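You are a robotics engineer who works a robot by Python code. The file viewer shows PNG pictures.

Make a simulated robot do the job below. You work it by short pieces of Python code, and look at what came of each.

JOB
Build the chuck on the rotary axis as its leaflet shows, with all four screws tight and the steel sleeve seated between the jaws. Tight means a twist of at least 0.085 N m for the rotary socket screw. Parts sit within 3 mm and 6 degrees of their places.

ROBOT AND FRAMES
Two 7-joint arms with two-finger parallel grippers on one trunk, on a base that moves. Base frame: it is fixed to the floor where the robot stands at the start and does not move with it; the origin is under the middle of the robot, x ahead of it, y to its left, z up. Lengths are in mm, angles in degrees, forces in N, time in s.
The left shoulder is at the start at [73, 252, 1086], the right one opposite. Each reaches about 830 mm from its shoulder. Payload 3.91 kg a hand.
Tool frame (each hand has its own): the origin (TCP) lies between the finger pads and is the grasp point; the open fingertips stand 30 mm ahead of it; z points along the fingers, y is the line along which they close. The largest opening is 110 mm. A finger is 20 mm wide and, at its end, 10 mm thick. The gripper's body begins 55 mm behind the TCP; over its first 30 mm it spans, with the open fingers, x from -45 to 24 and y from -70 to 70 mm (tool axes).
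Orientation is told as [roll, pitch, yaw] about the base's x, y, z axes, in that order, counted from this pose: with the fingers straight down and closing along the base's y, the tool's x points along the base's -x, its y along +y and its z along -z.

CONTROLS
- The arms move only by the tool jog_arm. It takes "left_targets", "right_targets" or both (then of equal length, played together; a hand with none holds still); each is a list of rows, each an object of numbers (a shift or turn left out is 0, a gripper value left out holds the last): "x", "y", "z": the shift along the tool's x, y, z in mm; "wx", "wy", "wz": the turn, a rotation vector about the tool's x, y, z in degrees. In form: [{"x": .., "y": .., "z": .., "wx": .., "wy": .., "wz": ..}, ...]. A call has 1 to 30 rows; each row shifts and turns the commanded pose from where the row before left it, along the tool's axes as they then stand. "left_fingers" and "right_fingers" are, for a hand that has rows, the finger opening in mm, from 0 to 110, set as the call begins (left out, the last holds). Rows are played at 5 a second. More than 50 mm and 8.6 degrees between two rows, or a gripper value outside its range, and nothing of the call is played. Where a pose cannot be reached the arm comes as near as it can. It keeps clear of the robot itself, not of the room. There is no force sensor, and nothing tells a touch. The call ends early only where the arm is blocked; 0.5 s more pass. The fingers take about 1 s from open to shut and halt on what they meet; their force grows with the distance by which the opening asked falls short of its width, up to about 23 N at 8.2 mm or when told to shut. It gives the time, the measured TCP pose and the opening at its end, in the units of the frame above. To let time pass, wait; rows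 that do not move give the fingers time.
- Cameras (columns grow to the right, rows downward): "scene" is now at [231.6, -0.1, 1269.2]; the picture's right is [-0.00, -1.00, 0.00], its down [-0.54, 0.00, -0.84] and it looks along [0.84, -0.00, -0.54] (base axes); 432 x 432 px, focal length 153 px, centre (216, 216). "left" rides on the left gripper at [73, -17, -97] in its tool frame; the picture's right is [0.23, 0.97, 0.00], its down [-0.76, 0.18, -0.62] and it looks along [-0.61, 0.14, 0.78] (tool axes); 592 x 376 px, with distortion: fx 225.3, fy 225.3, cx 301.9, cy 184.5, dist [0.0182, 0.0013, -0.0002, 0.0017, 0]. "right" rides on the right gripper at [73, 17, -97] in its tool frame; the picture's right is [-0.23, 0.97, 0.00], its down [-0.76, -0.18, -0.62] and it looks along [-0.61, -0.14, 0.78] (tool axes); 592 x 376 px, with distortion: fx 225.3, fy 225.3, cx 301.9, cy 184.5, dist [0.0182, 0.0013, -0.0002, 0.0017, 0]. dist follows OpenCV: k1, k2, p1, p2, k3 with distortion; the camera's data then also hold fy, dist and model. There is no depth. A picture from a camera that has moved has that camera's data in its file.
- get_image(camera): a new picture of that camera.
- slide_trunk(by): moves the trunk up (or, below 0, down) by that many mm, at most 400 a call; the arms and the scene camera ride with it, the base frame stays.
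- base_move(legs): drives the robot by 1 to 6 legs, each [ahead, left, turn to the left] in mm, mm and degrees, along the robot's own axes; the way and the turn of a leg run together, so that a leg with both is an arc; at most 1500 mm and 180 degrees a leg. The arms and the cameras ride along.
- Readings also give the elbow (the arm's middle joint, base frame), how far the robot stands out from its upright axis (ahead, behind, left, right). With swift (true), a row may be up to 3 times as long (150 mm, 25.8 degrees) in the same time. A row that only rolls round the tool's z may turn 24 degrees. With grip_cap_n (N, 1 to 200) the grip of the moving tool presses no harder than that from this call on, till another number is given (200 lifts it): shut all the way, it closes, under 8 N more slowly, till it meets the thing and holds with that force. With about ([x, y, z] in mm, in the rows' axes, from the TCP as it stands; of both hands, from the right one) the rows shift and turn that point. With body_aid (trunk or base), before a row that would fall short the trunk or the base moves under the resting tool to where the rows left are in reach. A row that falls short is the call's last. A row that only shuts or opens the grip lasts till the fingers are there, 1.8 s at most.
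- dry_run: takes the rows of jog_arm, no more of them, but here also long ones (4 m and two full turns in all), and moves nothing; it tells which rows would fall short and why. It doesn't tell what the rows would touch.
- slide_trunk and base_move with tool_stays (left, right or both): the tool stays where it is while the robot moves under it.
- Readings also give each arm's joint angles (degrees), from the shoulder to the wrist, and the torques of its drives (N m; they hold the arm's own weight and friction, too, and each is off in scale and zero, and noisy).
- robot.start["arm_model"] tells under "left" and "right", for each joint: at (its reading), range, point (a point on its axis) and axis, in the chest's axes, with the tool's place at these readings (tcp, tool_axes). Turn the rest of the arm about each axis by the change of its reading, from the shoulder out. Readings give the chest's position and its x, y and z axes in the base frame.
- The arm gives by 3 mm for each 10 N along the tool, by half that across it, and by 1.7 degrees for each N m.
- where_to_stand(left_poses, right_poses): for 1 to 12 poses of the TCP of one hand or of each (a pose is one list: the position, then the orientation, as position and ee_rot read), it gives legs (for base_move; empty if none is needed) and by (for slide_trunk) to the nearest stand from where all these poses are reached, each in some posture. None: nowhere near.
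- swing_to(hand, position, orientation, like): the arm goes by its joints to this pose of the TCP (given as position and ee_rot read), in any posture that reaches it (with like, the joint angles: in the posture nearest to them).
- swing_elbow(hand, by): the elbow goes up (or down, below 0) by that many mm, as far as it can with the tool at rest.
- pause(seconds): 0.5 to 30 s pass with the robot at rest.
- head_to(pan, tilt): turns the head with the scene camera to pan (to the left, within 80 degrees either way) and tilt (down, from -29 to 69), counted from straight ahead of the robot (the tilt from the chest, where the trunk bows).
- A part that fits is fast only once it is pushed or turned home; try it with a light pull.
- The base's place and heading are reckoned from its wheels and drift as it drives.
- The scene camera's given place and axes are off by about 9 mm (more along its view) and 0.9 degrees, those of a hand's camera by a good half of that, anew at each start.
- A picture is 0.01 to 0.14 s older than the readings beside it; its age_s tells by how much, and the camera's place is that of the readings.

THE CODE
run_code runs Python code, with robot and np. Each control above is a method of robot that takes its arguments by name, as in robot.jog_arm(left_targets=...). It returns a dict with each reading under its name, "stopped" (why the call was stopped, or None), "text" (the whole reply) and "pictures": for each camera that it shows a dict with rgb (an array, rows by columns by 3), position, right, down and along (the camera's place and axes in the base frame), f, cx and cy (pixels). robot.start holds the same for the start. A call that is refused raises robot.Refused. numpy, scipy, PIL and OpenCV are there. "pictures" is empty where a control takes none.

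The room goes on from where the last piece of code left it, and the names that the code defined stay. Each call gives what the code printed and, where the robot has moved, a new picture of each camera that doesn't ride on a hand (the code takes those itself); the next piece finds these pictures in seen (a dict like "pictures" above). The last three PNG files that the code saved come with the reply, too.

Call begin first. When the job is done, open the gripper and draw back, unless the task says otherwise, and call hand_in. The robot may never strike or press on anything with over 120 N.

Request:
begin()

```text
The code runs in /workdir/runs/start0.
time_s: 0.0
left_position: [554.0, 284.5, 1126.8]
left_ee_rot: [0.1, 0.0, 0.1]
left_grip_width: 109.9
left_joint angles: [139.9, 40.5, -79.4, 78.4, -79.3, 115.2, -138.3]
left_joint torques: [19.46, -1.65, 4.22, 1.07, -0.21, 0.34, 0.07]
left_elbow: [327.4, 445.2, 1180.6]
right_position: [404.2, -156.0, 1191.4]
right_ee_rot: [0.1, 0.0, -0.1]
right_grip_width: 110.0
right_joint angles: [149.9, 34.5, -73.3, 101.3, -56.8, 115.2, -101.7]
right_joint torques: [12.69, -1.13, 5.86, -2.54, 0.0, -0.13, -0.09]
right_elbow: [321.1, -419.7, 1234.9]
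trunk travel left (down, up): [-350.0, 164.0]
robot x, y, heading: [-1.0, -1.8, -0.0]
stands out: [607.0, 306.0, 518.0, 489.0]
chest position: [56.3, 0.4, 1095.5]
chest axes: [[0.8595, 0.0, -0.5112], [0.0, 1.0, 0.0], [0.5112, 0.0, 0.8595]]
head pan, tilt: [0.0, 33.0]
at 0 s; pictures: scene
```

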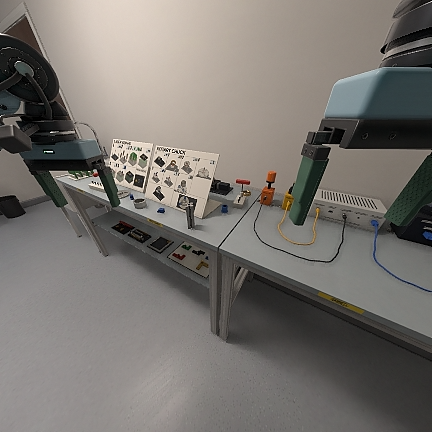

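```python
from PIL import Image
import cv2, time
print(robot.start.keys())
print(robot.start['arm_model'])
def save(p,name,s=2):
    im=Image.fromarray(p['rgb']); im=im.resize((im.width*s,im.height*s),Image.LANCZOS); im.save(name)
for c in ['scene','left','right']:
    r=robot.get_image(camera=c)
    p=r['pictures'][c]
    print({k:v for k,v in p.items() if k!='rgb'})
    save(p,c+'.png',3 if c=='scene' else 2)
print(r['text'])
print(r.keys())
```

```text
dict_keys(['stopped', 'text', 'time_s', 'left_position', 'left_ee_rot', 'left_grip_width', 'left_joint angles', 'left_joint torques', 'left_elbow', 'right_position', 'right_ee_rot', 'right_grip_width', 'right_joint angles', 'right_joint torques', 'right_elbow', 'trunk travel left (down, up)', 'robot x, y, heading', 'stands out', 'chest position', 'chest axes', 'head pan, tilt', 'pictures', 'arm_model'])
{'left': {'at': [139.94, 40.47, -79.45, 78.36, -79.29, 115.16, -138.27], 'range': [[-66.0, 170.0], [-23.0, 147.0], [-147.0, 147.0], [2.0, 144.0], [-164.0, 164.0], [-115.0, 115.0], [-172.0, 172.0]], 'point': [[20.0, 182.0, 0.0], [20.0, 252.0, 0.0], [68.9, 316.8, 58.1], [191.0, 445.6, 212.0], [239.6, 410.0, 295.3], [315.5, 284.4, 443.9], [343.6, 284.4, 396.6]], 'axis': [[0.0, -1.0, 0.0], [-0.7654, 0.0, 0.6436], [-0.4896, -0.6491, -0.5823], [0.8289, -0.1393, -0.5417], [-0.3637, 0.6015, -0.7113], [0.5715, 0.7471, 0.3395], [-0.5111, 0.0004, 0.8595]], 'slides': [False, False, False, False, False, False, False], 'tcp': [412.7, 284.3, 280.6], 'tool_axes': [[-0.8595, -0.0012, -0.5111], [-0.0008, 1.0, -0.001], [0.5111, -0.0004, -0.8595]]}, 'right': {'at': [149.86, 34.48, -73.26, 101.34, -56.84, 115.16, -101.7], 'range': [[-66.0, 170.0], [-23.0, 147.0], [-147.0, 147.0], [2.0, 144.0], [-164.0, 164.0], [-115.0, 115.0], [-172.0, 172.0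]], 'point': [[20.0, -182.0, 0.0], [20.0, -252.0, 0.0], [61.3, -308.5, 71.2], [158.5, -416.7, 255.7], [165.0, -341.7, 325.6], [152.7, -156.7, 421.9], [180.8, -156.6, 374.7]], 'axis': [[0.0, -1.0, 0.0], [0.8648, 0.0, -0.5021], [0.4139, -0.5661, 0.7129], [-0.91, -0.2375, 0.3398], [-0.0588, 0.8853, 0.4612], [-0.8413, 0.2047, -0.5002], [0.5113, 0.0014, -0.8594]], 'slides': [False, False, False, False, False, False, False], 'tcp': [249.8, -156.5, 258.6], 'tool_axes': [[-0.8594, 0.002, -0.5113], [0.001, 1.0, 0.0022], [0.5113, 0.0014, -0.8594]]}}
{'position': array([ 2.3160e+02, -1.0000e-01,  1.2692e+03]), 'right': array([-5.e-04, -1.e+00,  0.e+00]), 'down': array([-5.447e-01,  3.000e-04, -8.386e-01]), 'along': array([ 8.386e-01, -4.000e-04, -5.447e-01]), 'f': 152.7, 'cx': 216.0, 'cy': 216.0, 'age_s': 0.021}
{'position': array([ 481. ,  266.3, 1223.8]), 'right': array([-2.285e-01,  9.736e-01, -7.000e-04]), 'down': array([0.7613, 0.1792, 0.6232]), 'along': array([ 0.6068,  0.1419, -0.782 ]), 'f': 225.3, 'cx': 301.9, 'cy': 184.5, 'fy': 225.3, 'dist': array([ 0.0182,  0.0013, -0.0002,  0.0017,  0.    ]), 'model': 'radial', 'age_s': 0.031}
{'position': array([ 330.3, -137.3, 1287.9]), 'right': array([ 0.2298,  0.9732, -0.001 ]), 'down': array([ 0.762 , -0.1793,  0.6222]), 'along': array([ 0.6054, -0.1438, -0.7828]), 'f': 225.3, 'cx': 301.9, 'cy': 184.5, 'fy': 225.3, 'dist': array([ 0.0182,  0.0013, -0.0002,  0.0017,  0.    ]), 'model': 'radial', 'age_s': 0.032}
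taken
dict_keys(['stopped', 'text', 'taken', 'pictures'])
at 0 s; pictures: scene.png, left.png, right.png
```

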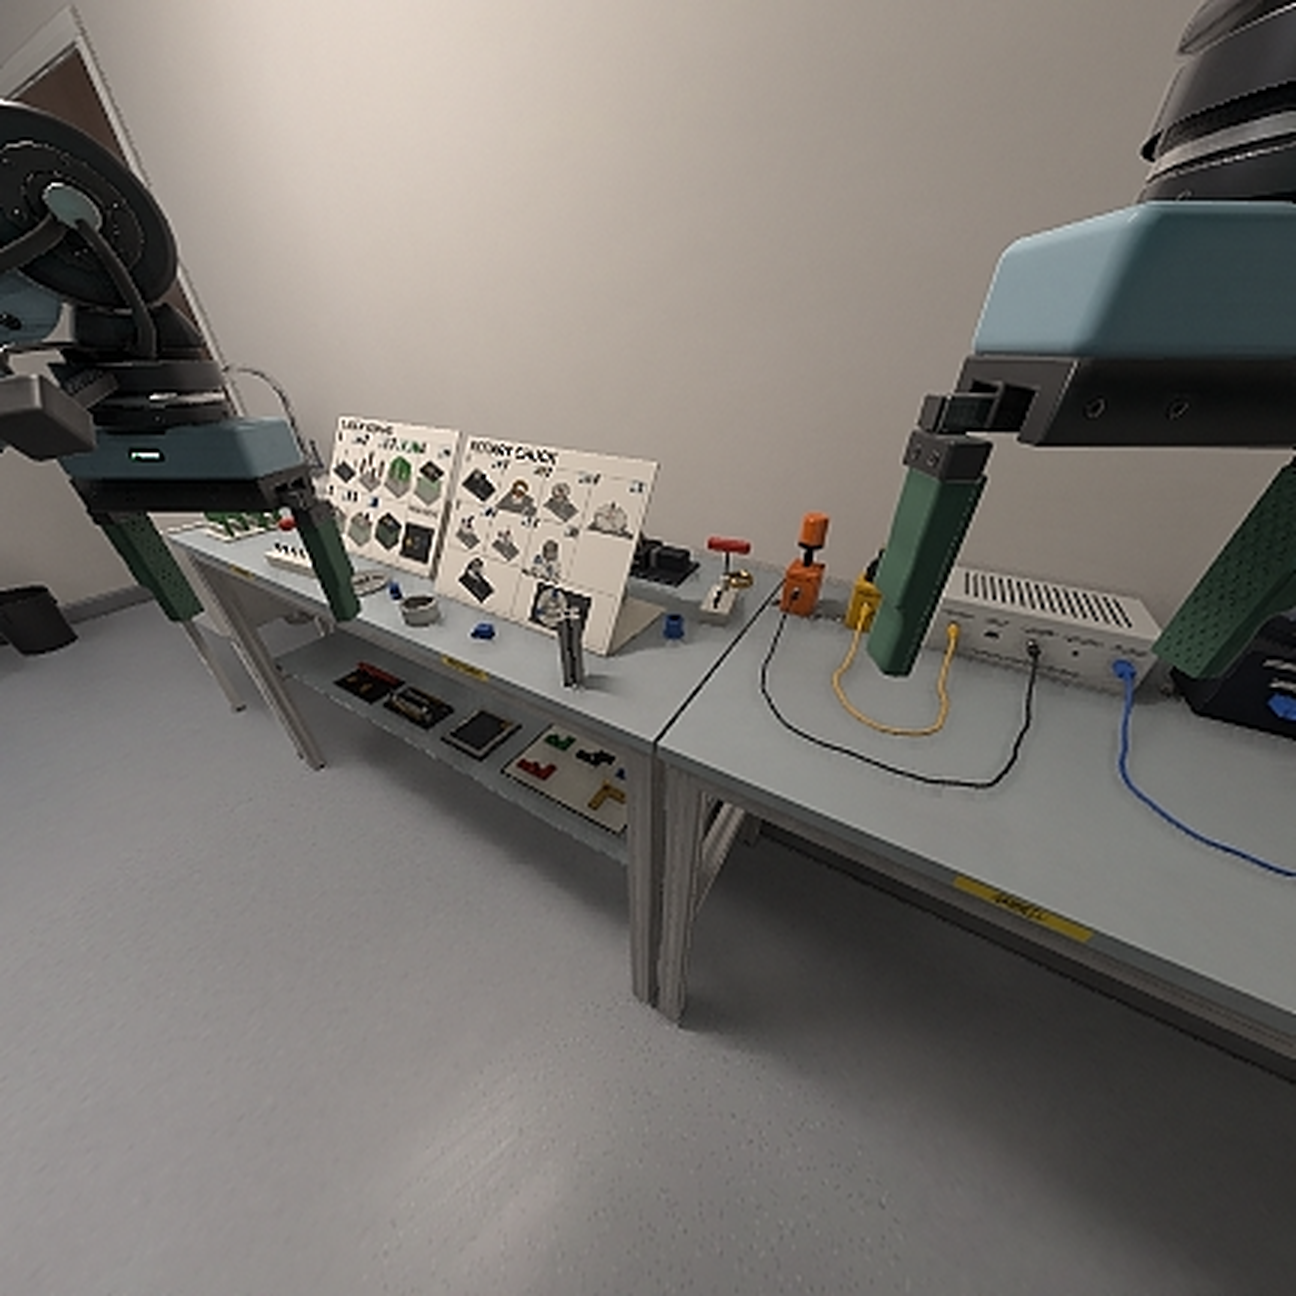

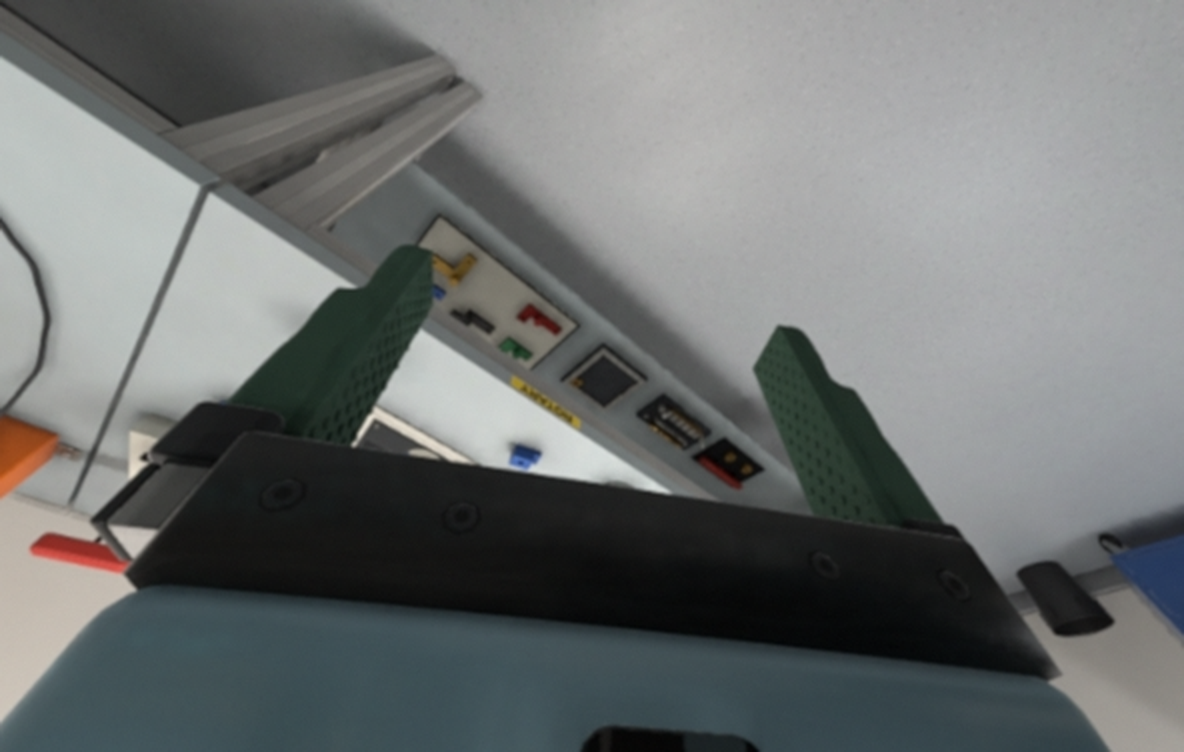

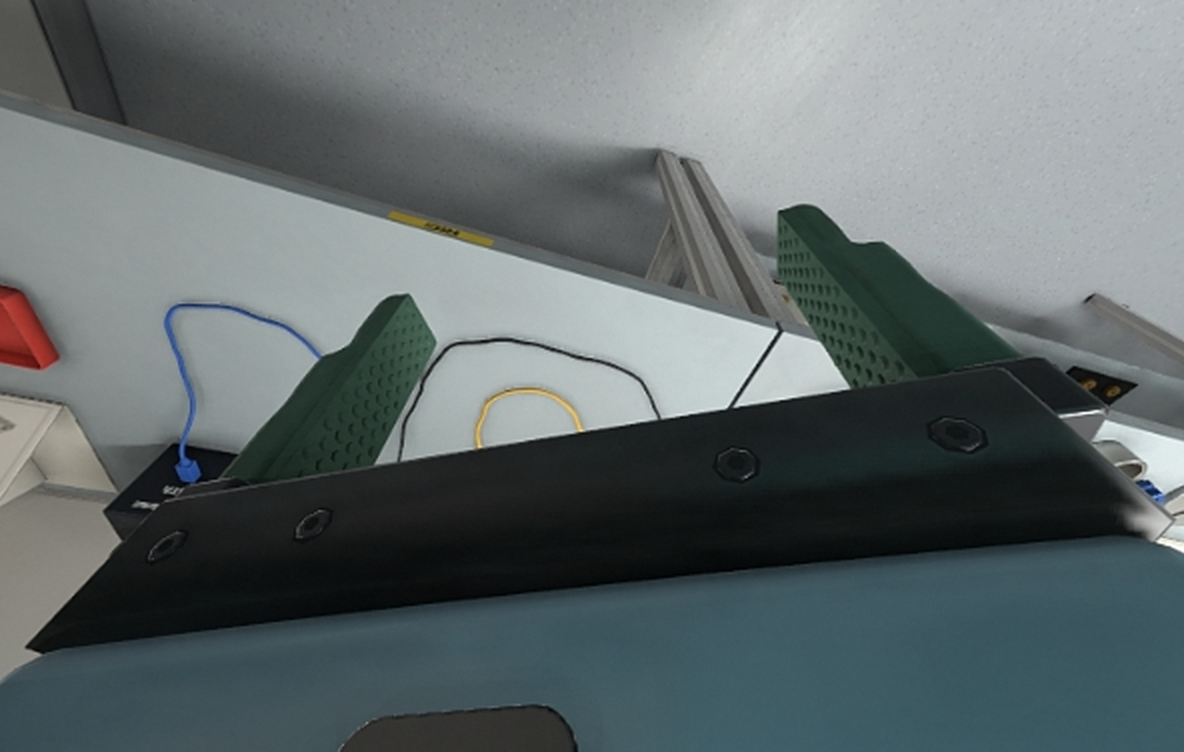

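```python
from scipy.spatial.transform import Rotation as Rot
np.set_printoptions(precision=2,suppress=True,linewidth=150)
def Kd(p):
    K=np.array([[p['f'],0,p['cx']],[0,p.get('fy',p['f']),p['cy']],[0,0,1.]])
    d=np.array(p['dist'],float) if 'dist' in p else np.zeros(5)
    return K,d
def Rc(p): return np.array([p['right'],p['down'],p['along']],float).T
def ray(p,u,v):
    K,d=Kd(p)
    xy=cv2.undistortPoints(np.array([[[u,v]]],float),K,d)[0,0]
    r=Rc(p)@np.array([xy[0],xy[1],1.]); return np.array(p['position'],float),r/np.linalg.norm(r)
def onz(p,u,v,z):
    o,r=ray(p,u,v); return o+r*(z-o[2])/r[2]
def proj(p,X):
    K,d=Kd(p); X=np.atleast_2d(np.array(X,float))
    Xc=(X-p['position'])@Rc(p)
    uv,_=cv2.projectPoints(Xc,np.zeros(3),np.zeros(3),K,d); return uv[:,0,:]
def tri(obs):
    A=np.zeros((3,3));b=np.zeros(3);rs=[]
    for p,u,v in obs:
        o,r=ray(p,u,v);M=np.eye(3)-np.outer(r,r);A+=M;b+=M@o;rs.append((o,M))
    X=np.linalg.solve(A,b); return X,[float(np.linalg.norm(M@(X-o))) for o,M in rs]
def pic(c): return robot.get_image(camera=c)['pictures'][c]
S0=pic('scene');L0=pic('left');R0=pic('right')
print(tri([(S0,655/3,742/3),(L0,213/2,185/2),(R0,780/2,328/2)]))
print(onz(S0,645/3,1003/3,0),onz(S0,675/3,1023/3,0))
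X,_=tri([(S0,655/3,742/3),(L0,213/2,185/2),(R0,780/2,328/2)]);z=X[2]
for n,(u,v) in dict(c=(655,742),l=(165,532),r=(1296,1005),back=(787,572),sleeve=(573,685),blue=(483,636),ring=(420,620),blue2=(673,635),leafl=(437,594),leafr=(607,655),black=(660,578),key=(715,618)).items():
    print(n,onz(S0,u/3,v/3,z))
```

```text
(array([657.39,  -8.1 , 851.13]), [1.727068887412994, 2.5551032535817253, 2.016496450598497])
[674.12   6.68   0.  ] [636.41 -61.02   0.  ]
c [655.53  -9.21 851.13]
l [1460.66 1325.6   851.13]
r [ 375.84 -493.7   851.13]
back [1189.04 -313.34  851.13]
sleeve [774.09 111.41 851.13]
blue [913.85 287.64 851.13]
ring [970.52 421.23 851.13]
blue2 [917.04 -44.23 851.13]
leafl [1078.38  431.39  851.13]
leafr [854.24  66.72 851.13]
black [1156.77  -26.84  851.13]
key [ 977.8  -125.3   851.13]
at 0 s; pictures: none, as the robot has not moved
```

```python
def brief(r):
    for k in ['stopped','time_s','left_position','left_ee_rot','left_grip_width','right_position','right_ee_rot','right_grip_width','robot x, y, heading']:
        if k in r: print(k,r[k],end='; ')
    print()
r=robot.base_move(legs=[[0,0,-30],[0,620,0]])
print(r['text'])
S1=pic('scene');save(S1,'scene.png',3)
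```

```text
time_s: 7.5
left_position: [928.6, 524.4, 1125.8]
left_ee_rot: [0.0, -0.1, -29.7]
left_grip_width: 109.9
left_joint angles: [139.9, 40.5, -79.4, 78.4, -79.3, 115.2, -138.3]
left_joint torques: [20.03, -2.42, 3.87, 0.81, -0.27, 0.29, -0.02]
left_elbow: [814.1, 774.1, 1181.6]
right_position: [577.3, 216.8, 1190.6]
right_ee_rot: [0.1, 0.0, -29.8]
right_grip_width: 110.0
right_joint angles: [149.9, 34.5, -73.3, 101.3, -56.8, 115.2, -101.7]
right_joint torques: [12.73, -0.87, 6.24, -2.11, 0.0, -0.13, -0.11]
right_elbow: [379.4, 32.0, 1236.7]
trunk travel left (down, up): [-350.0, 164.0]
robot x, y, heading: [305.7, 553.0, -29.7]
stands out: [607.0, 306.0, 518.0, 489.0]
chest position: [354.8, 524.7, 1096.3]
chest axes: [[0.7464, -0.4262, -0.5112], [0.496, 0.8683, 0.0002], [0.4437, -0.2537, 0.8595]]
head pan, tilt: [0.0, 33.0]
at 7 s; pictures: scene, scene.png
```

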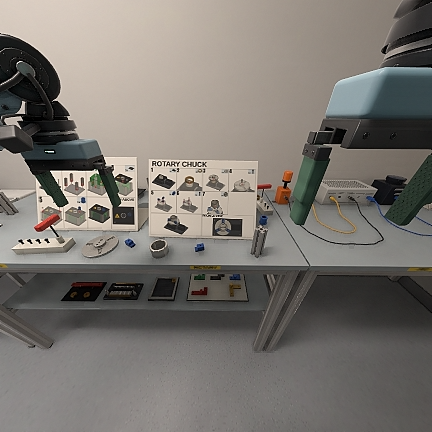

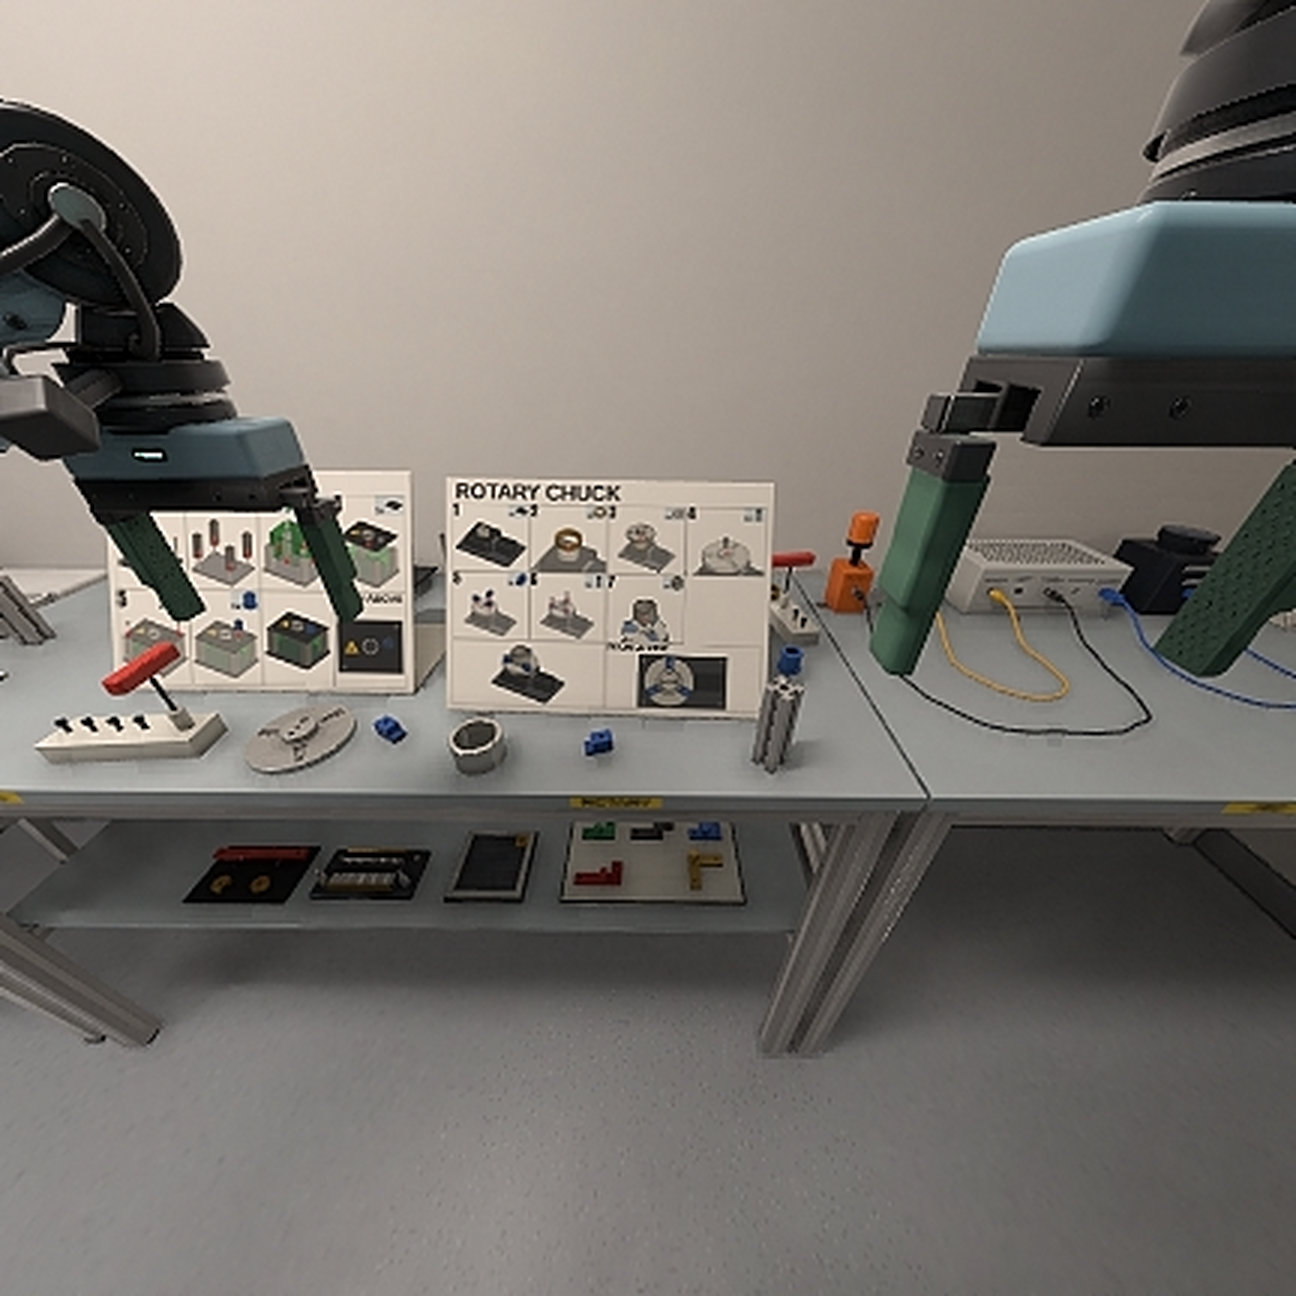

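```python
YAW=-29.7
RW=Rot.from_euler('z',YAW,degrees=True).as_matrix()   # W->base
R00=np.diag([-1.,1,-1])
def toW(p):
    q=dict(p)
    for k in ['position','right','down','along']: q[k]=RW.T@np.array(p[k],float)
    return q
def pic(c): return toW(robot.get_image(camera=c)['pictures'][c])
S0w,S1w=toW(S0),toW(S1)
ST={}
def upd(r):
    for k,v in r.items():
        if k not in('pictures',): ST[k]=v
    return r
upd(r)
def pose(h):
    P=RW.T@np.array(ST[h+'_position'],float)
    R=RW.T@Rot.from_euler('xyz',ST[h+'_ee_rot'],degrees=True).as_matrix()@R00
    return P,R
def RR(roll=0,pitch=0,yaw=0): return Rot.from_euler('xyz',[roll,pitch,yaw],degrees=True).as_matrix()@R00
def eul(R): return Rot.from_matrix(R@R00.T).as_euler('xyz',degrees=True)
def baseW():
    x,y,h=ST['robot x, y, heading']; return (RW.T@np.array([x,y,0]))[:2],h-YAW
def show():
    for h in ['left','right']:
        P,R=pose(h);print(h,P,eul(R),'grip',ST[h+'_grip_width'],'q',ST[h+'_joint angles'])
    print('base',baseW(),'trunk',ST['trunk travel left (down, up)'],'t',ST['time_s'],'stopped',ST['stopped'])
show()
for n,a,b in [('tl',(470,436),(447,477)),('tr',(658,462),(774,484)),('bl',(437,594),(447,708)),('br',(607,655),(765,718)),('tl2',(340,416),(110,466)),('tr2',(459,430),(411,472)),('corner',(655,742),(927,797)),('post',(570,615),(785,685))]:
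    print(n,tri([(S0w,a[0]/3,a[1]/3),(S1w,b[0]/3,b[1]/3)]))
for n,(u,v) in dict(c=(927,797),l=(0,792),r=(1296,799),sleeve=(477,757),blue=(598,748),blue1=(390,735),disc=(300,745),blue2=(789,668),key=(130,750),post=(772,765)).items():
    print(n,onz(S1w,u/3,v/3,850))
```

```text
left [ 546.79  915.59 1125.8 ] [ 0.  -0.1 -0. ] grip 109.9 q [139.9, 40.5, -79.4, 78.4, -79.3, 115.2, -138.3]
right [ 394.05  474.35 1190.6 ] [ 0.1  0.  -0.1] grip 110.0 q [149.9, 34.5, -73.3, 101.3, -56.8, 115.2, -101.7]
base (array([ -8.45, 631.81]), 0.0) trunk [-350.0, 164.0] t 7.5 stopped None
tl (array([ 882.84,  907.25, 1125.39]), [2.4292900225519167, 2.429290022552037])
tr (array([ 845.97,  465.01, 1124.98]), [2.830333741873479, 2.8303337418734973])
bl (array([725.63, 915.94, 845.48]), [2.7548361301330475, 2.7548361301331425])
br (array([693.69, 472.71, 857.4 ]), [4.878633300152356, 4.878633300152411])
tl2 (array([ 924.74, 1408.53, 1130.84]), [1.7083365310971623, 1.7083365310973724])
tr2 (array([ 909.47,  967.89, 1127.74]), [3.8023686130693304, 3.802368613069514])
corner (array([568.86, 316.12, 850.04]), [4.555804342374432, 4.555804342374553])
post (array([625.28, 480.21, 963.27]), [2.62566781820199, 2.6256678182021025])
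c [563.04 318.53 850.  ]
l [ 571.41 1364.62  850.  ]
r [559.75 -91.08 850.  ]
sleeve [623.93 840.99 850.  ]
blue [638.93 693.57 850.  ]
blue1 [662.53 966.09 850.  ]
disc [ 644.68 1071.68  850.  ]
blue2 [811.54 408.56 850.  ]
key [ 636.32 1278.96  850.  ]
post [610.46 481.23 850.  ]
at 7 s; pictures: none, as the robot has not moved
```

```python
CMD={h:pose(h) for h in ['left','right']}
def sync(h=None):
    for k in ([h] if h else ['left','right']): CMD[k]=pose(k)
def mkrows(P0,R0,P1,R1,step=30,rstep=7,nmin=1):
    rv=Rot.from_matrix(R0.T@R1).as_rotvec(degrees=True)
    n=max(nmin,int(np.ceil(np.linalg.norm(P1-P0)/step-1e-6)),int(np.ceil(np.linalg.norm(rv)/rstep-1e-6)))
    rows=[];R=R0.copy();dR=Rot.from_rotvec(rv/n,degrees=True).as_matrix()
    for i in range(n):
        d=R.T@((P1-P0)/n)
        rows.append(dict(x=float(d[0]),y=float(d[1]),z=float(d[2]),wx=float(rv[0]/n),wy=float(rv[1]/n),wz=float(rv[2]/n)))
        R=R@dR
    return rows
def play(h,rows,grip=None,**kw):
    r=None
    for i in range(0,len(rows),30):
        a={h+'_targets':rows[i:i+30]}
        if grip is not None: a[h+'_fingers']=grip
        r=upd(robot.jog_arm(**a,**kw))
        if r['stopped']:
            print('STOPPED',r['stopped']); return r
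    return r
def move(h,P=None,R=None,step=30,rstep=7,grip=None,nmin=1,quiet=False,**kw):
    P0,R0=CMD[h]
    P=P0 if P is None else np.array(P,float); R=R0 if R is None else R
    r=play(h,mkrows(P0,R0,P,R,step,rstep,nmin),grip,**kw)
    CMD[h]=(P.copy(),R.copy())
    Pm,Rm=pose(h)
    if not quiet: print(h,'at',Pm,eul(Rm),'err',Pm-P,Rot.from_matrix(Rm@R.T).as_rotvec(degrees=True),'grip',ST[h+'_grip_width'])
    if r['stopped']: print(r['text'][:600]); sync(h)
    return r
def dry(h,P,R):
    P0,R0=CMD[h]
    rows=mkrows(P0,R0,np.array(P,float),R,50,8.5)
    if len(rows)>30: rows=mkrows(P0,R0,np.array(P,float),R,100,20)
    r=robot.dry_run(**{h+'_targets':rows}); print(r['text']); return r
def view(p,name,s=2,crop=None,flip=True):
    im=Image.fromarray(p['rgb'])
    if crop: im=im.crop(crop)
    im=im.resize((int(im.width*s),int(im.height*s)),Image.BICUBIC)
    if flip: im=im.rotate(180)
    im.save(name)
dry('right',[685,673,1090],RR(0,-35,0))
```

```text
every row is in reach
at 7 s; pictures: scene
```

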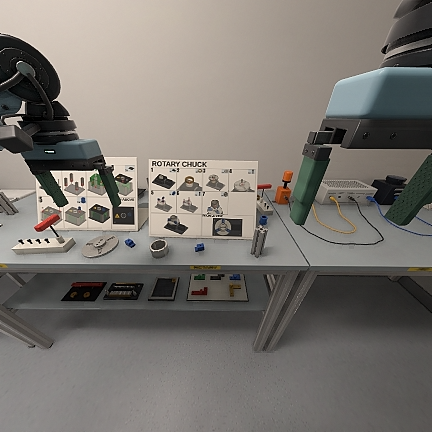

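```python
move('right',[685,673,1090],RR(0,-35,0))
p=pic('right');view(p,'a.png',3)
show()
```

```text
right at [ 687.22  674.84 1090.1 ] [ -0.3 -34.8   0.1] err [2.22 1.84 0.1 ] [-0.25  0.2  -0.07] grip 110.0
left [ 546.81  916.18 1125.8 ] [ 0.  -0.1 -0. ] grip 109.9 q [140.0, 40.4, -79.4, 78.3, -79.3, 115.2, -138.3]
right [ 687.22  674.84 1090.1 ] [ -0.3 -34.8   0.1] grip 110.0 q [139.1, -6.9, -92.2, 45.6, -101.9, 78.6, -126.0]
base (array([ -8.46, 632.04]), 0.0) trunk [-350.0, 164.0] t 10.5 stopped None
at 10 s; pictures: scene, a.png
```

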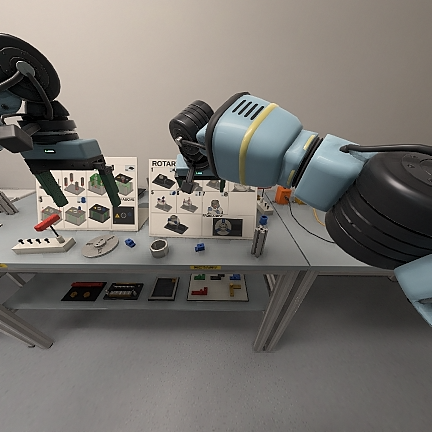

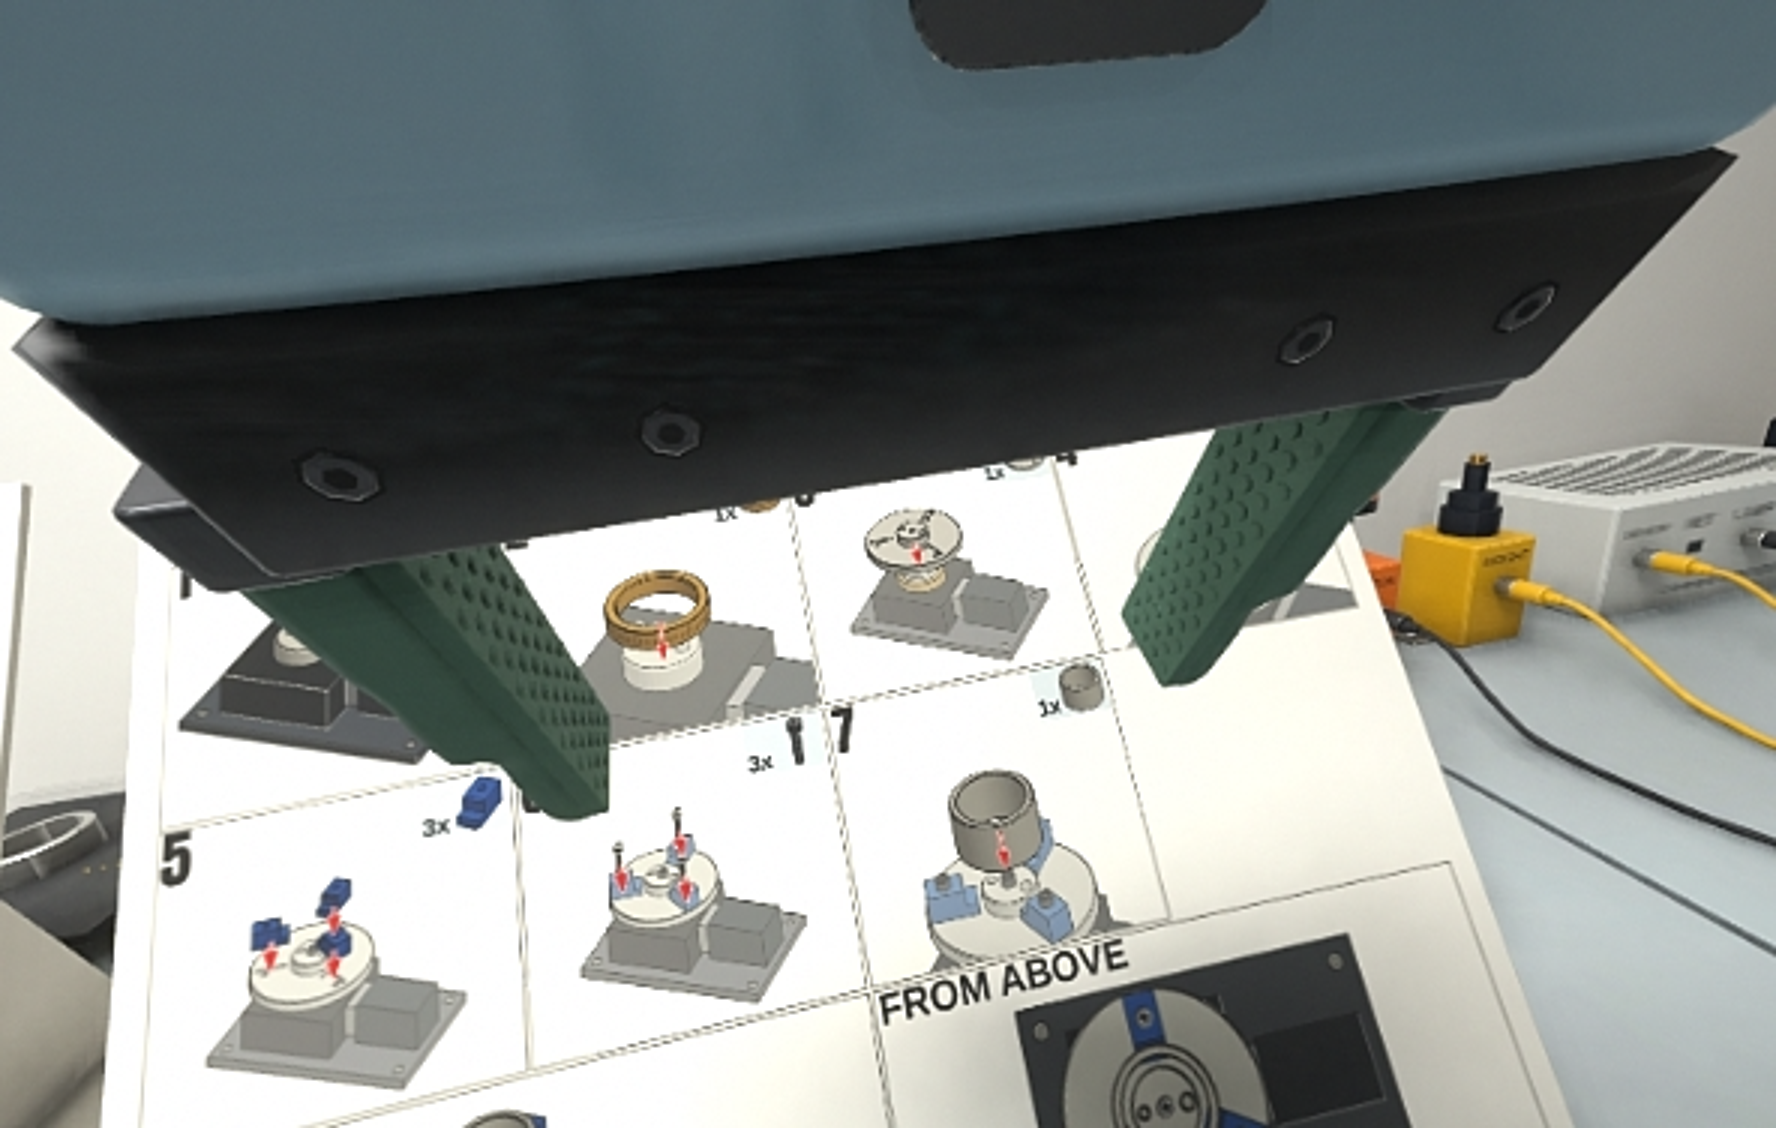

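```python
LB=np.array([722,916,850.]);LR=np.array([692,473,850.]);LT=np.array([881,907,1125.])
le1=(LR-LB)/np.linalg.norm(LR-LB);le2=(LT-LB);le2-=le1*(le2@le1);le2/=np.linalg.norm(le2);ln=np.cross(le1,le2)
print(le1,le2,ln)
def rect(p,O,e1,e2,a0,a1,b0,b1,s=4):
    a=np.arange(a0,a1,1/s);b=np.arange(b1,b0,-1/s)
    A,B=np.meshgrid(a,b);X=O+A[...,None]*e1+B[...,None]*e2
    Xc=(X-p['position'])@Rc(p);K,d=Kd(p)
    x=Xc[...,0]/Xc[...,2];y=Xc[...,1]/Xc[...,2];r2=x*x+y*y;k=1+d[0]*r2+d[1]*r2*r2
    xd=x*k+2*d[2]*x*y+d[3]*(r2+2*x*x);yd=y*k+d[2]*(r2+2*y*y)+2*d[3]*x*y
    u=K[0,0]*xd+K[0,2];v=K[1,1]*yd+K[1,2];u[Xc[...,2]<=0]=-100
    return cv2.remap(p['rgb'],u.astype('f4'),v.astype('f4'),cv2.INTER_CUBIC)
CAM={'right':np.array([73,17,-97.]),'left':np.array([73,-17,-97.])}
def lookleaf(a,b,dist=175,pitch=-45):
    R=RR(0,pitch,-4)
    T=LB+a*le1+b*le2
    d=R@np.array([-np.sin(np.radians(16)),-0.08,np.cos(np.radians(16))]);d/=np.linalg.norm(d)
    C=T-d*dist
    P=C-R@CAM['right']
    print('tip clearance',(P+R@np.array([0,0,30])-LB)@ln, 'tip',P+R@np.array([0,0,30]))
    return P,R
LP={}
for i,(a,b) in enumerate([(110,240),(330,240)]):
    P,R=lookleaf(a,b)
    move('right',P,R,body_aid='trunk');LP[i]=pic('right')
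    Image.fromarray(rect(LP[i],LB,le1,le2,a-130,a+130,b-90,b+80,6)).save(f'l{i}.png')
```

```text
[-0.07 -1.    0.  ] [ 0.5  -0.03  0.87] [-0.86  0.06  0.5 ]
tip clearance 32.900109524979115 tip [ 823.23  795.87 1104.08]
right at [ 694.01  680.9  1092.5 ] [ -0.2 -35.3   0.1] err [-108.05 -116.44  -32.79] [0.18 9.7  3.96] grip 110.0
tip clearance 32.9001095249791 tip [ 808.36  576.37 1104.08]
right at [ 694.07  460.59 1092.6 ] [ -0.  -35.6  -0.3] err [ -93.13 -117.26  -32.69] [0.35 9.4  3.69] grip 110.0
at 13 s; pictures: scene, l0.png, l1.png
```

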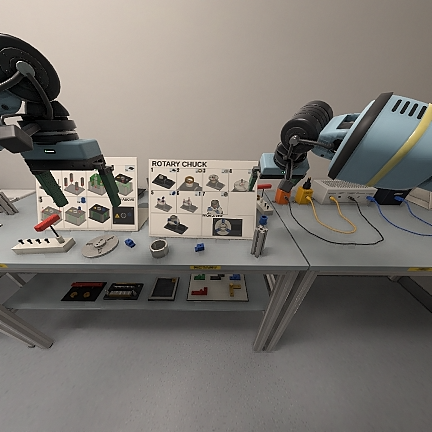

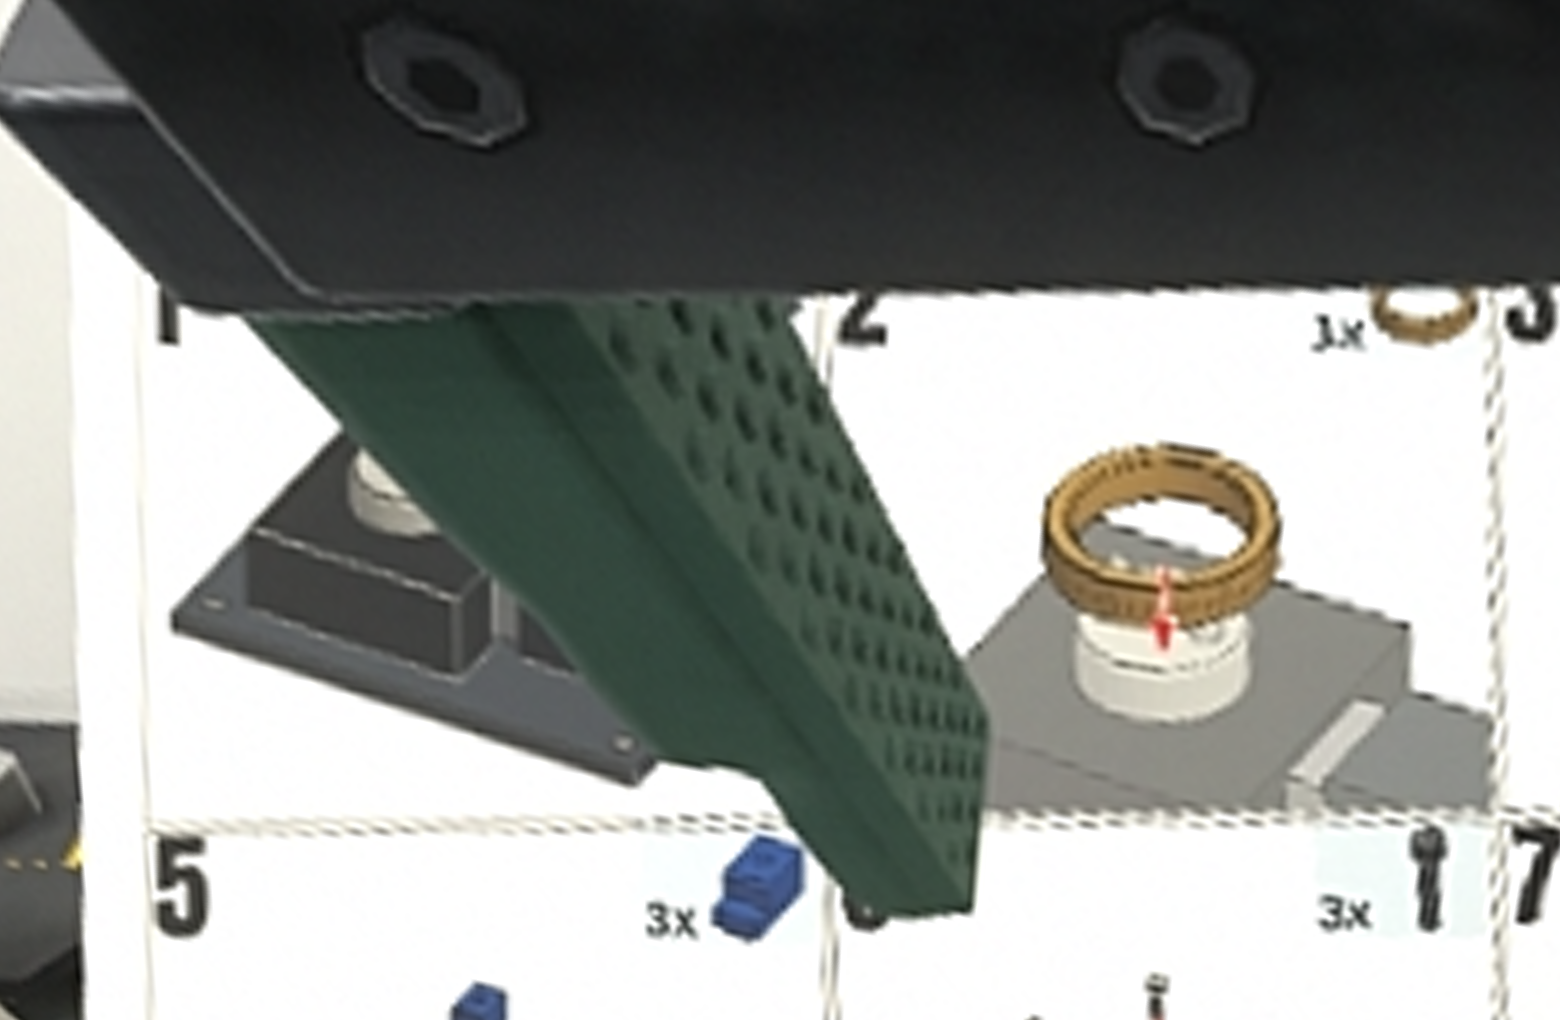

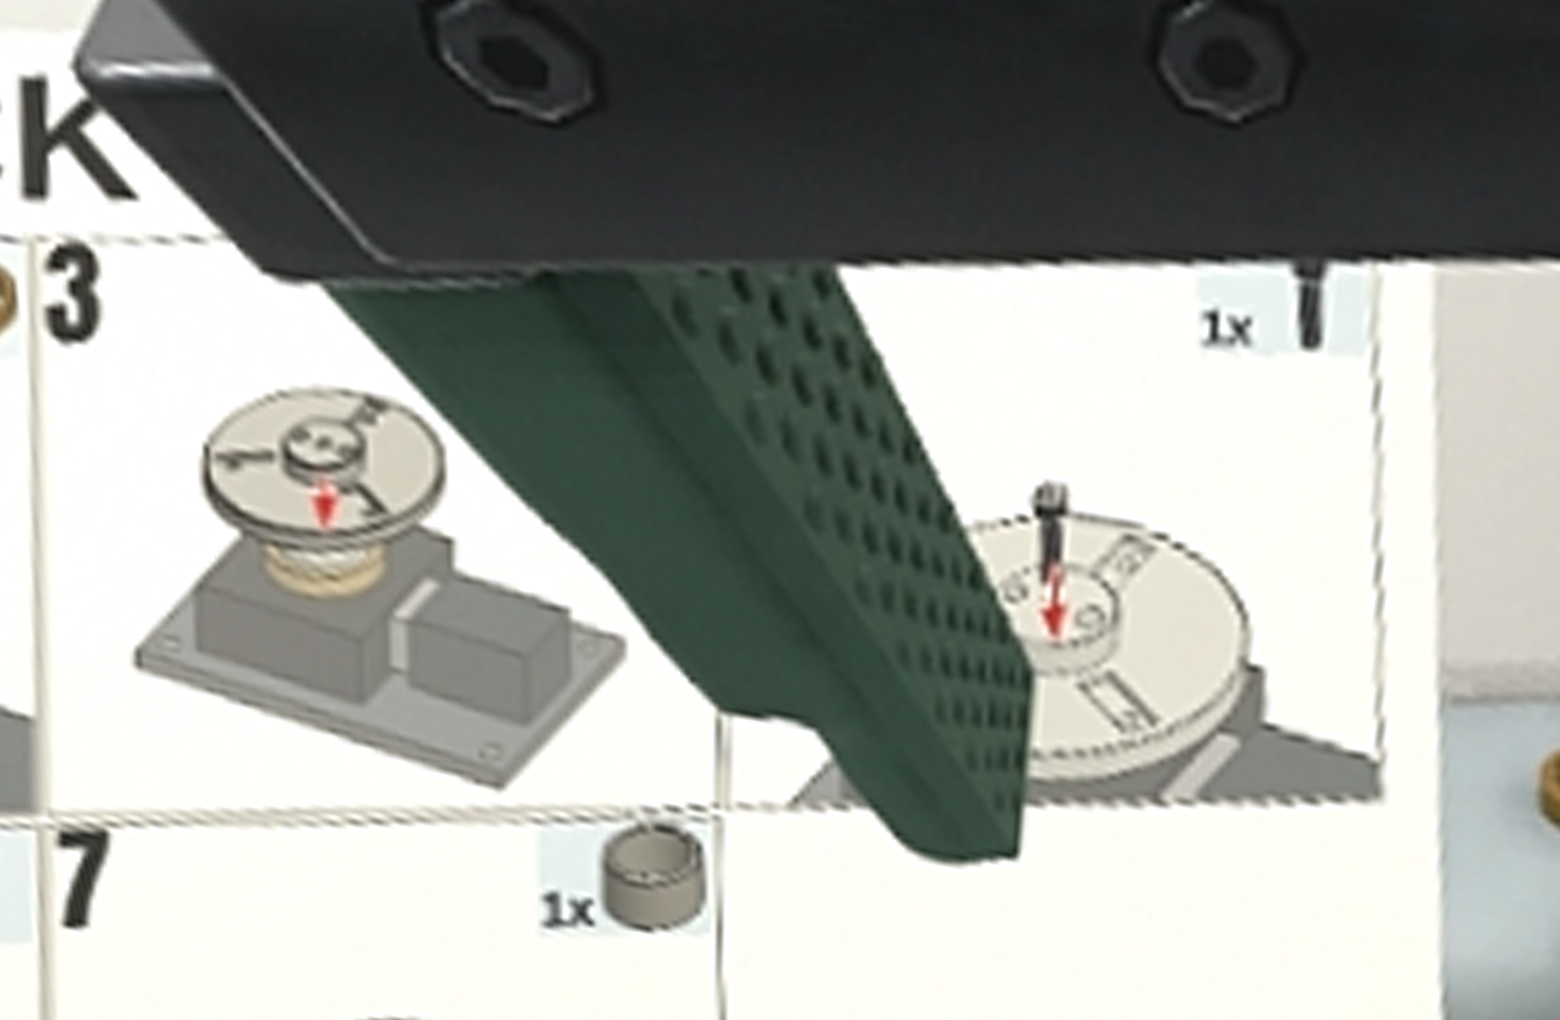

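```python
print(ST['text'])
sync()
def move(h,P=None,R=None,step=30,rstep=7,grip=None,nmin=1,quiet=False,tol=6,**kw):
    P0,R0=CMD[h]
    P=P0 if P is None else np.array(P,float); R=R0 if R is None else R
    rows=mkrows(P0,R0,P,R,step,rstep,nmin)
    r=play(h,rows,grip,**kw)
    CMD[h]=(P.copy(),R.copy())
    Pm,Rm=pose(h);er=Rot.from_matrix(Rm@R.T).as_rotvec(degrees=True)
    if not quiet: print(h,'at',Pm,eul(Rm),'err',Pm-P,er,'grip',ST[h+'_grip_width'])
    if r['stopped'] or np.linalg.norm(Pm-P)>tol or np.linalg.norm(er)>4:
        print(r['text'][:500]); sync(h); raise RuntimeError('move fell short')
    return r
move('right',[470,460,1200],RR(0,-35,0))
move('left',[420,950,1200],RR(0,-20,0))
r=upd(robot.base_move(legs=[[190,0,0]]));sync();show()
```

```text
time_s: 13.1
left_position: [928.8, 524.8, 1125.7]
left_ee_rot: [0.0, -0.1, -29.7]
left_grip_width: 109.9
left_joint angles: [140.0, 40.5, -79.4, 78.3, -79.3, 115.2, -138.3]
left_joint torques: [19.61, -2.51, 4.26, 0.39, -0.18, 0.28, 0.12]
left_elbow: [814.1, 774.1, 1181.6]
right_position: [831.1, 56.2, 1092.6]
right_ee_rot: [0.0, -35.6, -30.0]
right_grip_width: 110.0
right_joint angles: [140.4, 26.9, -93.7, 74.1, -101.2, 75.8, -130.7]
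right_joint torques: [17.94, -1.14, 6.93, -1.14, -0.53, -0.33, -0.08]
right_elbow: [439.5, 43.5, 1187.0]
right joints allow a turn about the tool's z of: [310.0, -40.0]
trunk travel left (down, up): [-350.0, 164.0]
robot x, y, heading: [305.8, 553.1, -29.7]
stands out: [726.0, 306.0, 518.0, 446.0]
chest position: [355.0, 525.0, 1096.1]
chest axes: [[0.7462, -0.4262, -0.5114], [0.4959, 0.8684, 0.0], [0.4441, -0.2536, 0.8593]]
head pan, tilt: [0.0, 33.0]
right at [ 470.17  459.97 1201.5 ] [  0.  -35.2   0.2] err [ 0.17 -0.03  1.5 ] [ 0.  -0.2  0.2] grip 110.0
left at [ 420.99  951.48 1200.5 ] [ -0.2 -19.9   0. ] err [0.99 1.48 0.5 ] [-0.19  0.1  -0.07] grip 109.9
left [ 611.59  951.75 1201.1 ] [ -0.2 -20.1   0.1] grip 109.9 q [155.8, 60.8, -77.1, 109.8, -73.2, 111.6, -126.8]
right [ 662.41  462.22 1202.9 ] [  0.  -35.2   0.2] grip 110.0 q [158.6, 41.4, -84.3, 111.9, -85.2, 96.1, -109.3]
base (array([184.05, 636.85]), 0.0) trunk [-350.0, 164.0] t 19.0 stopped None
at 19 s; pictures: scene
```

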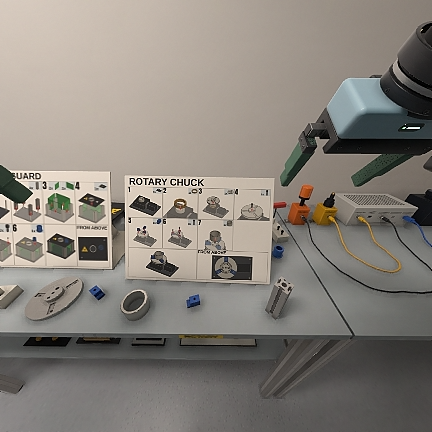

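```python
for i,(a,b) in enumerate([(330,240),(110,240)]):
    P,R=lookleaf(a,b,185)
    move('right',P,R);LP[i]=pic('right')
    Image.fromarray(rect(LP[i],LB,le1,le2,a-130,a+130,b-70,b+80,6)).save(f'l{i}.png')
```

```text
tip clearance 42.86497749164138 tip [ 799.72  577.77 1108.91]
right at [ 776.5   577.26 1127.9 ] [ -0.  -44.9  -3.9] err [-2.06 -1.99 -2.22] [0.01 0.1  0.1 ] grip 110.0
tip clearance 42.8649774916414 tip [ 814.58  797.27 1108.91]
right at [ 788.9   741.82 1130.3 ] [ -0.1 -44.9  -3.9] err [ -4.53 -56.93   0.18] [-0.06  0.1   0.03] grip 110.0
time_s: 22.7
left_position: [1004.2, 523.3, 1200.7]
left_ee_rot: [-0.1, -20.0, -29.6]
left_grip_width: 109.9
left_joint angles: [156.1, 60.6, -77.0, 109.5, -73.1, 111.9, -126.8]
left_joint torques: [11.95, -5.36, 3.04, -0.87, -0.5, 0.09, 0.04]
left_elbow: [930.7, 806.1, 1201.5]
right_position: [1052.8, 253.5, 1130.3]
right_ee_rot: [-0.1, -44.9, -33.6]
right_grip_width: 110.0
right_joint angles: [148.7, -9.7, -95.1, 64.5, -104.9, 83.7, -101.1]
right_joint torques: [15.13, 4.06, 6.07, -2.2, -1.02,
Traceback (most recent call last):
  File "code9", line 4, in <module>
    move('right',P,R);LP[i]=pic('right')
    ~~~~^^^^^^^^^^^^^
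  File "code8", line 13, in move
    print(r['text'][:500]); sync(h); raise RuntimeError('move fell short')
                                     ^^^^^^^^^^^^^^^^^^^^^^^^^^^^^^^^^^^^^
RuntimeError: move fell short
at 23 s; pictures: scene, l0.png
```

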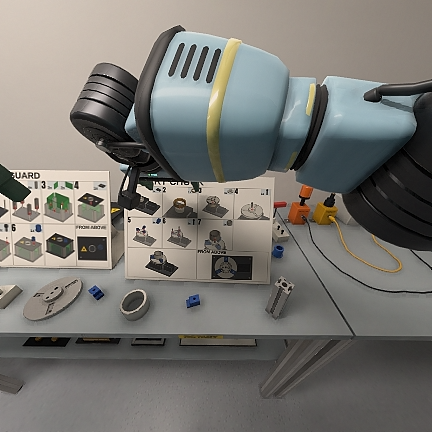

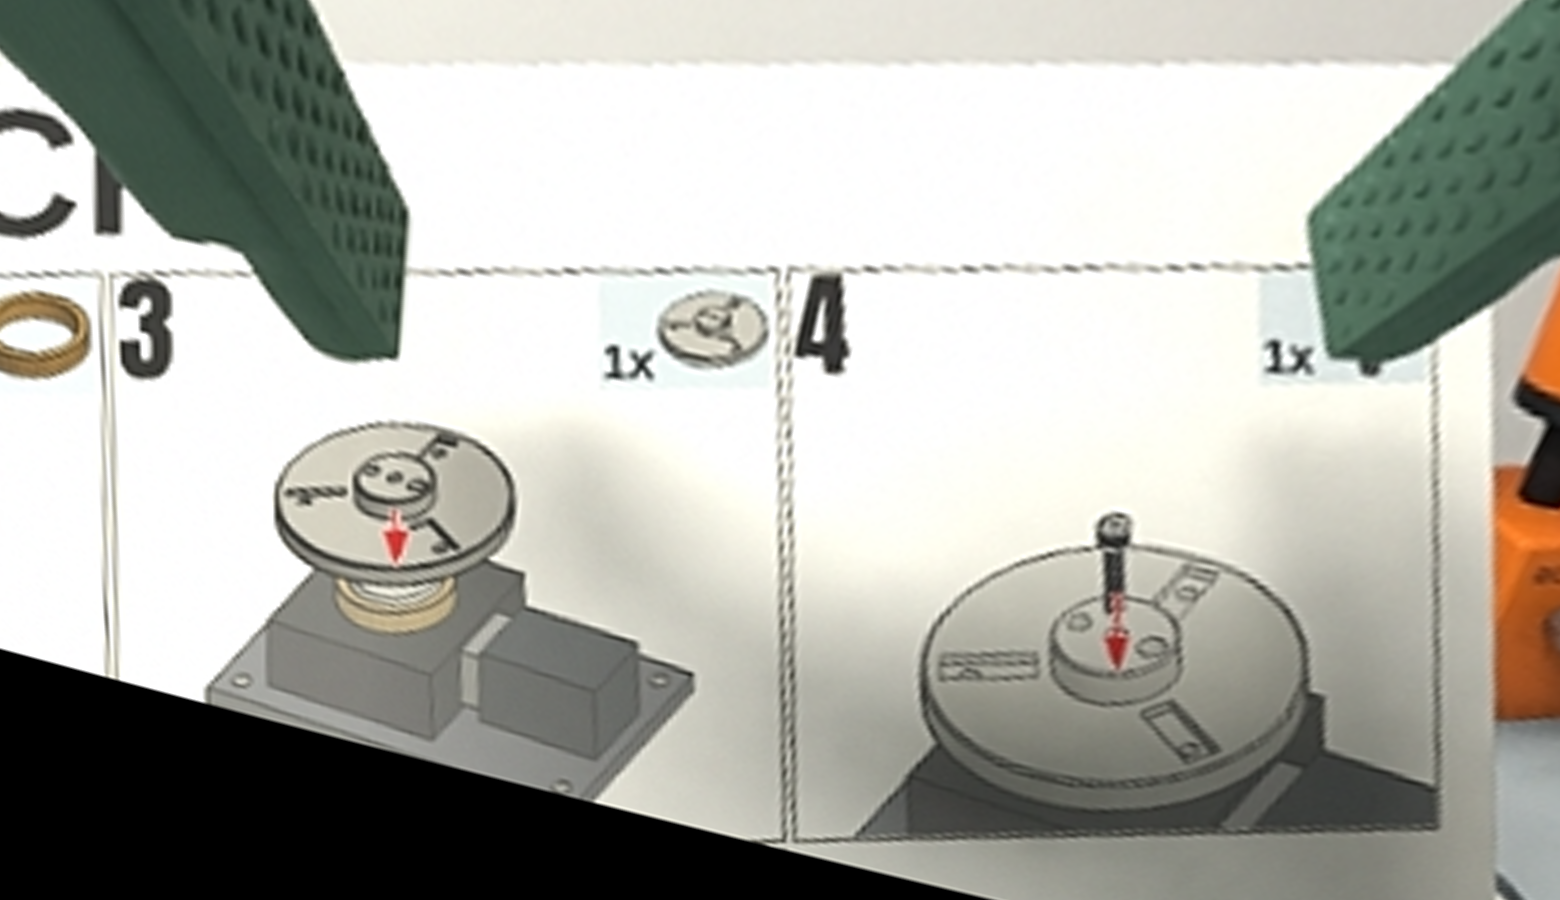

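```python
print(ST['text'][480:])
p=pic('right');Image.fromarray(rect(p,LB,le1,le2,0,260,170,320,6)).save('l0.png')
for i,(a,b) in enumerate([(170,130),(320,75)]):
    P,R=lookleaf(a,b,185,-40)
    move('right',P,R);LP[i+2]=pic('right')
    Image.fromarray(rect(LP[i+2],LB,le1,le2,a-150,a+110,b-60,b+100,6)).save(f'l{i+1}.png')
```

```text
, 6.07, -2.2, -1.02, -0.32, -0.09]
right_elbow: [704.8, 130.7, 1232.8]
right hand out of reach, approached as far as the arm can: row 7 (row 7: the arm would meet the robot's body; short by 28.0 mm and 0.0 degrees)
right joints allow a turn about the tool's z of: [0.0, -70.0]
trunk travel left (down, up): [-350.0, 164.0]
robot x, y, heading: [475.6, 461.8, -29.7]
stands out: [637.0, 307.0, 600.0, 316.0]
chest position: [524.4, 430.3, 1094.6]
chest axes: [[0.7454, -0.4256, -0.5131], [0.496, 0.8683, 0.0003], [0.4453, -0.2547, 0.8584]]
head pan, tilt: [0.0, 33.0]
tip clearance 39.70644329689848 tip [ 760.06  740.81 1015.26]
right at [ 743.85  742.48 1036.2 ] [ -0.2 -40.2  -3.8] err [ 3.02  0.33 -2.04] [-0.17 -0.19  0.07] grip 110.0
tip clearance 39.706443296898506 tip [722.43 593.02 967.66]
right at [703.88 595.58 988.6 ] [ -0.1 -40.   -3.6] err [ 0.69  1.22 -2.04] [-0.08  0.01  0.34] grip 110.0
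at 26 s; pictures: scene, l0.png, l1.png, l2.png
```

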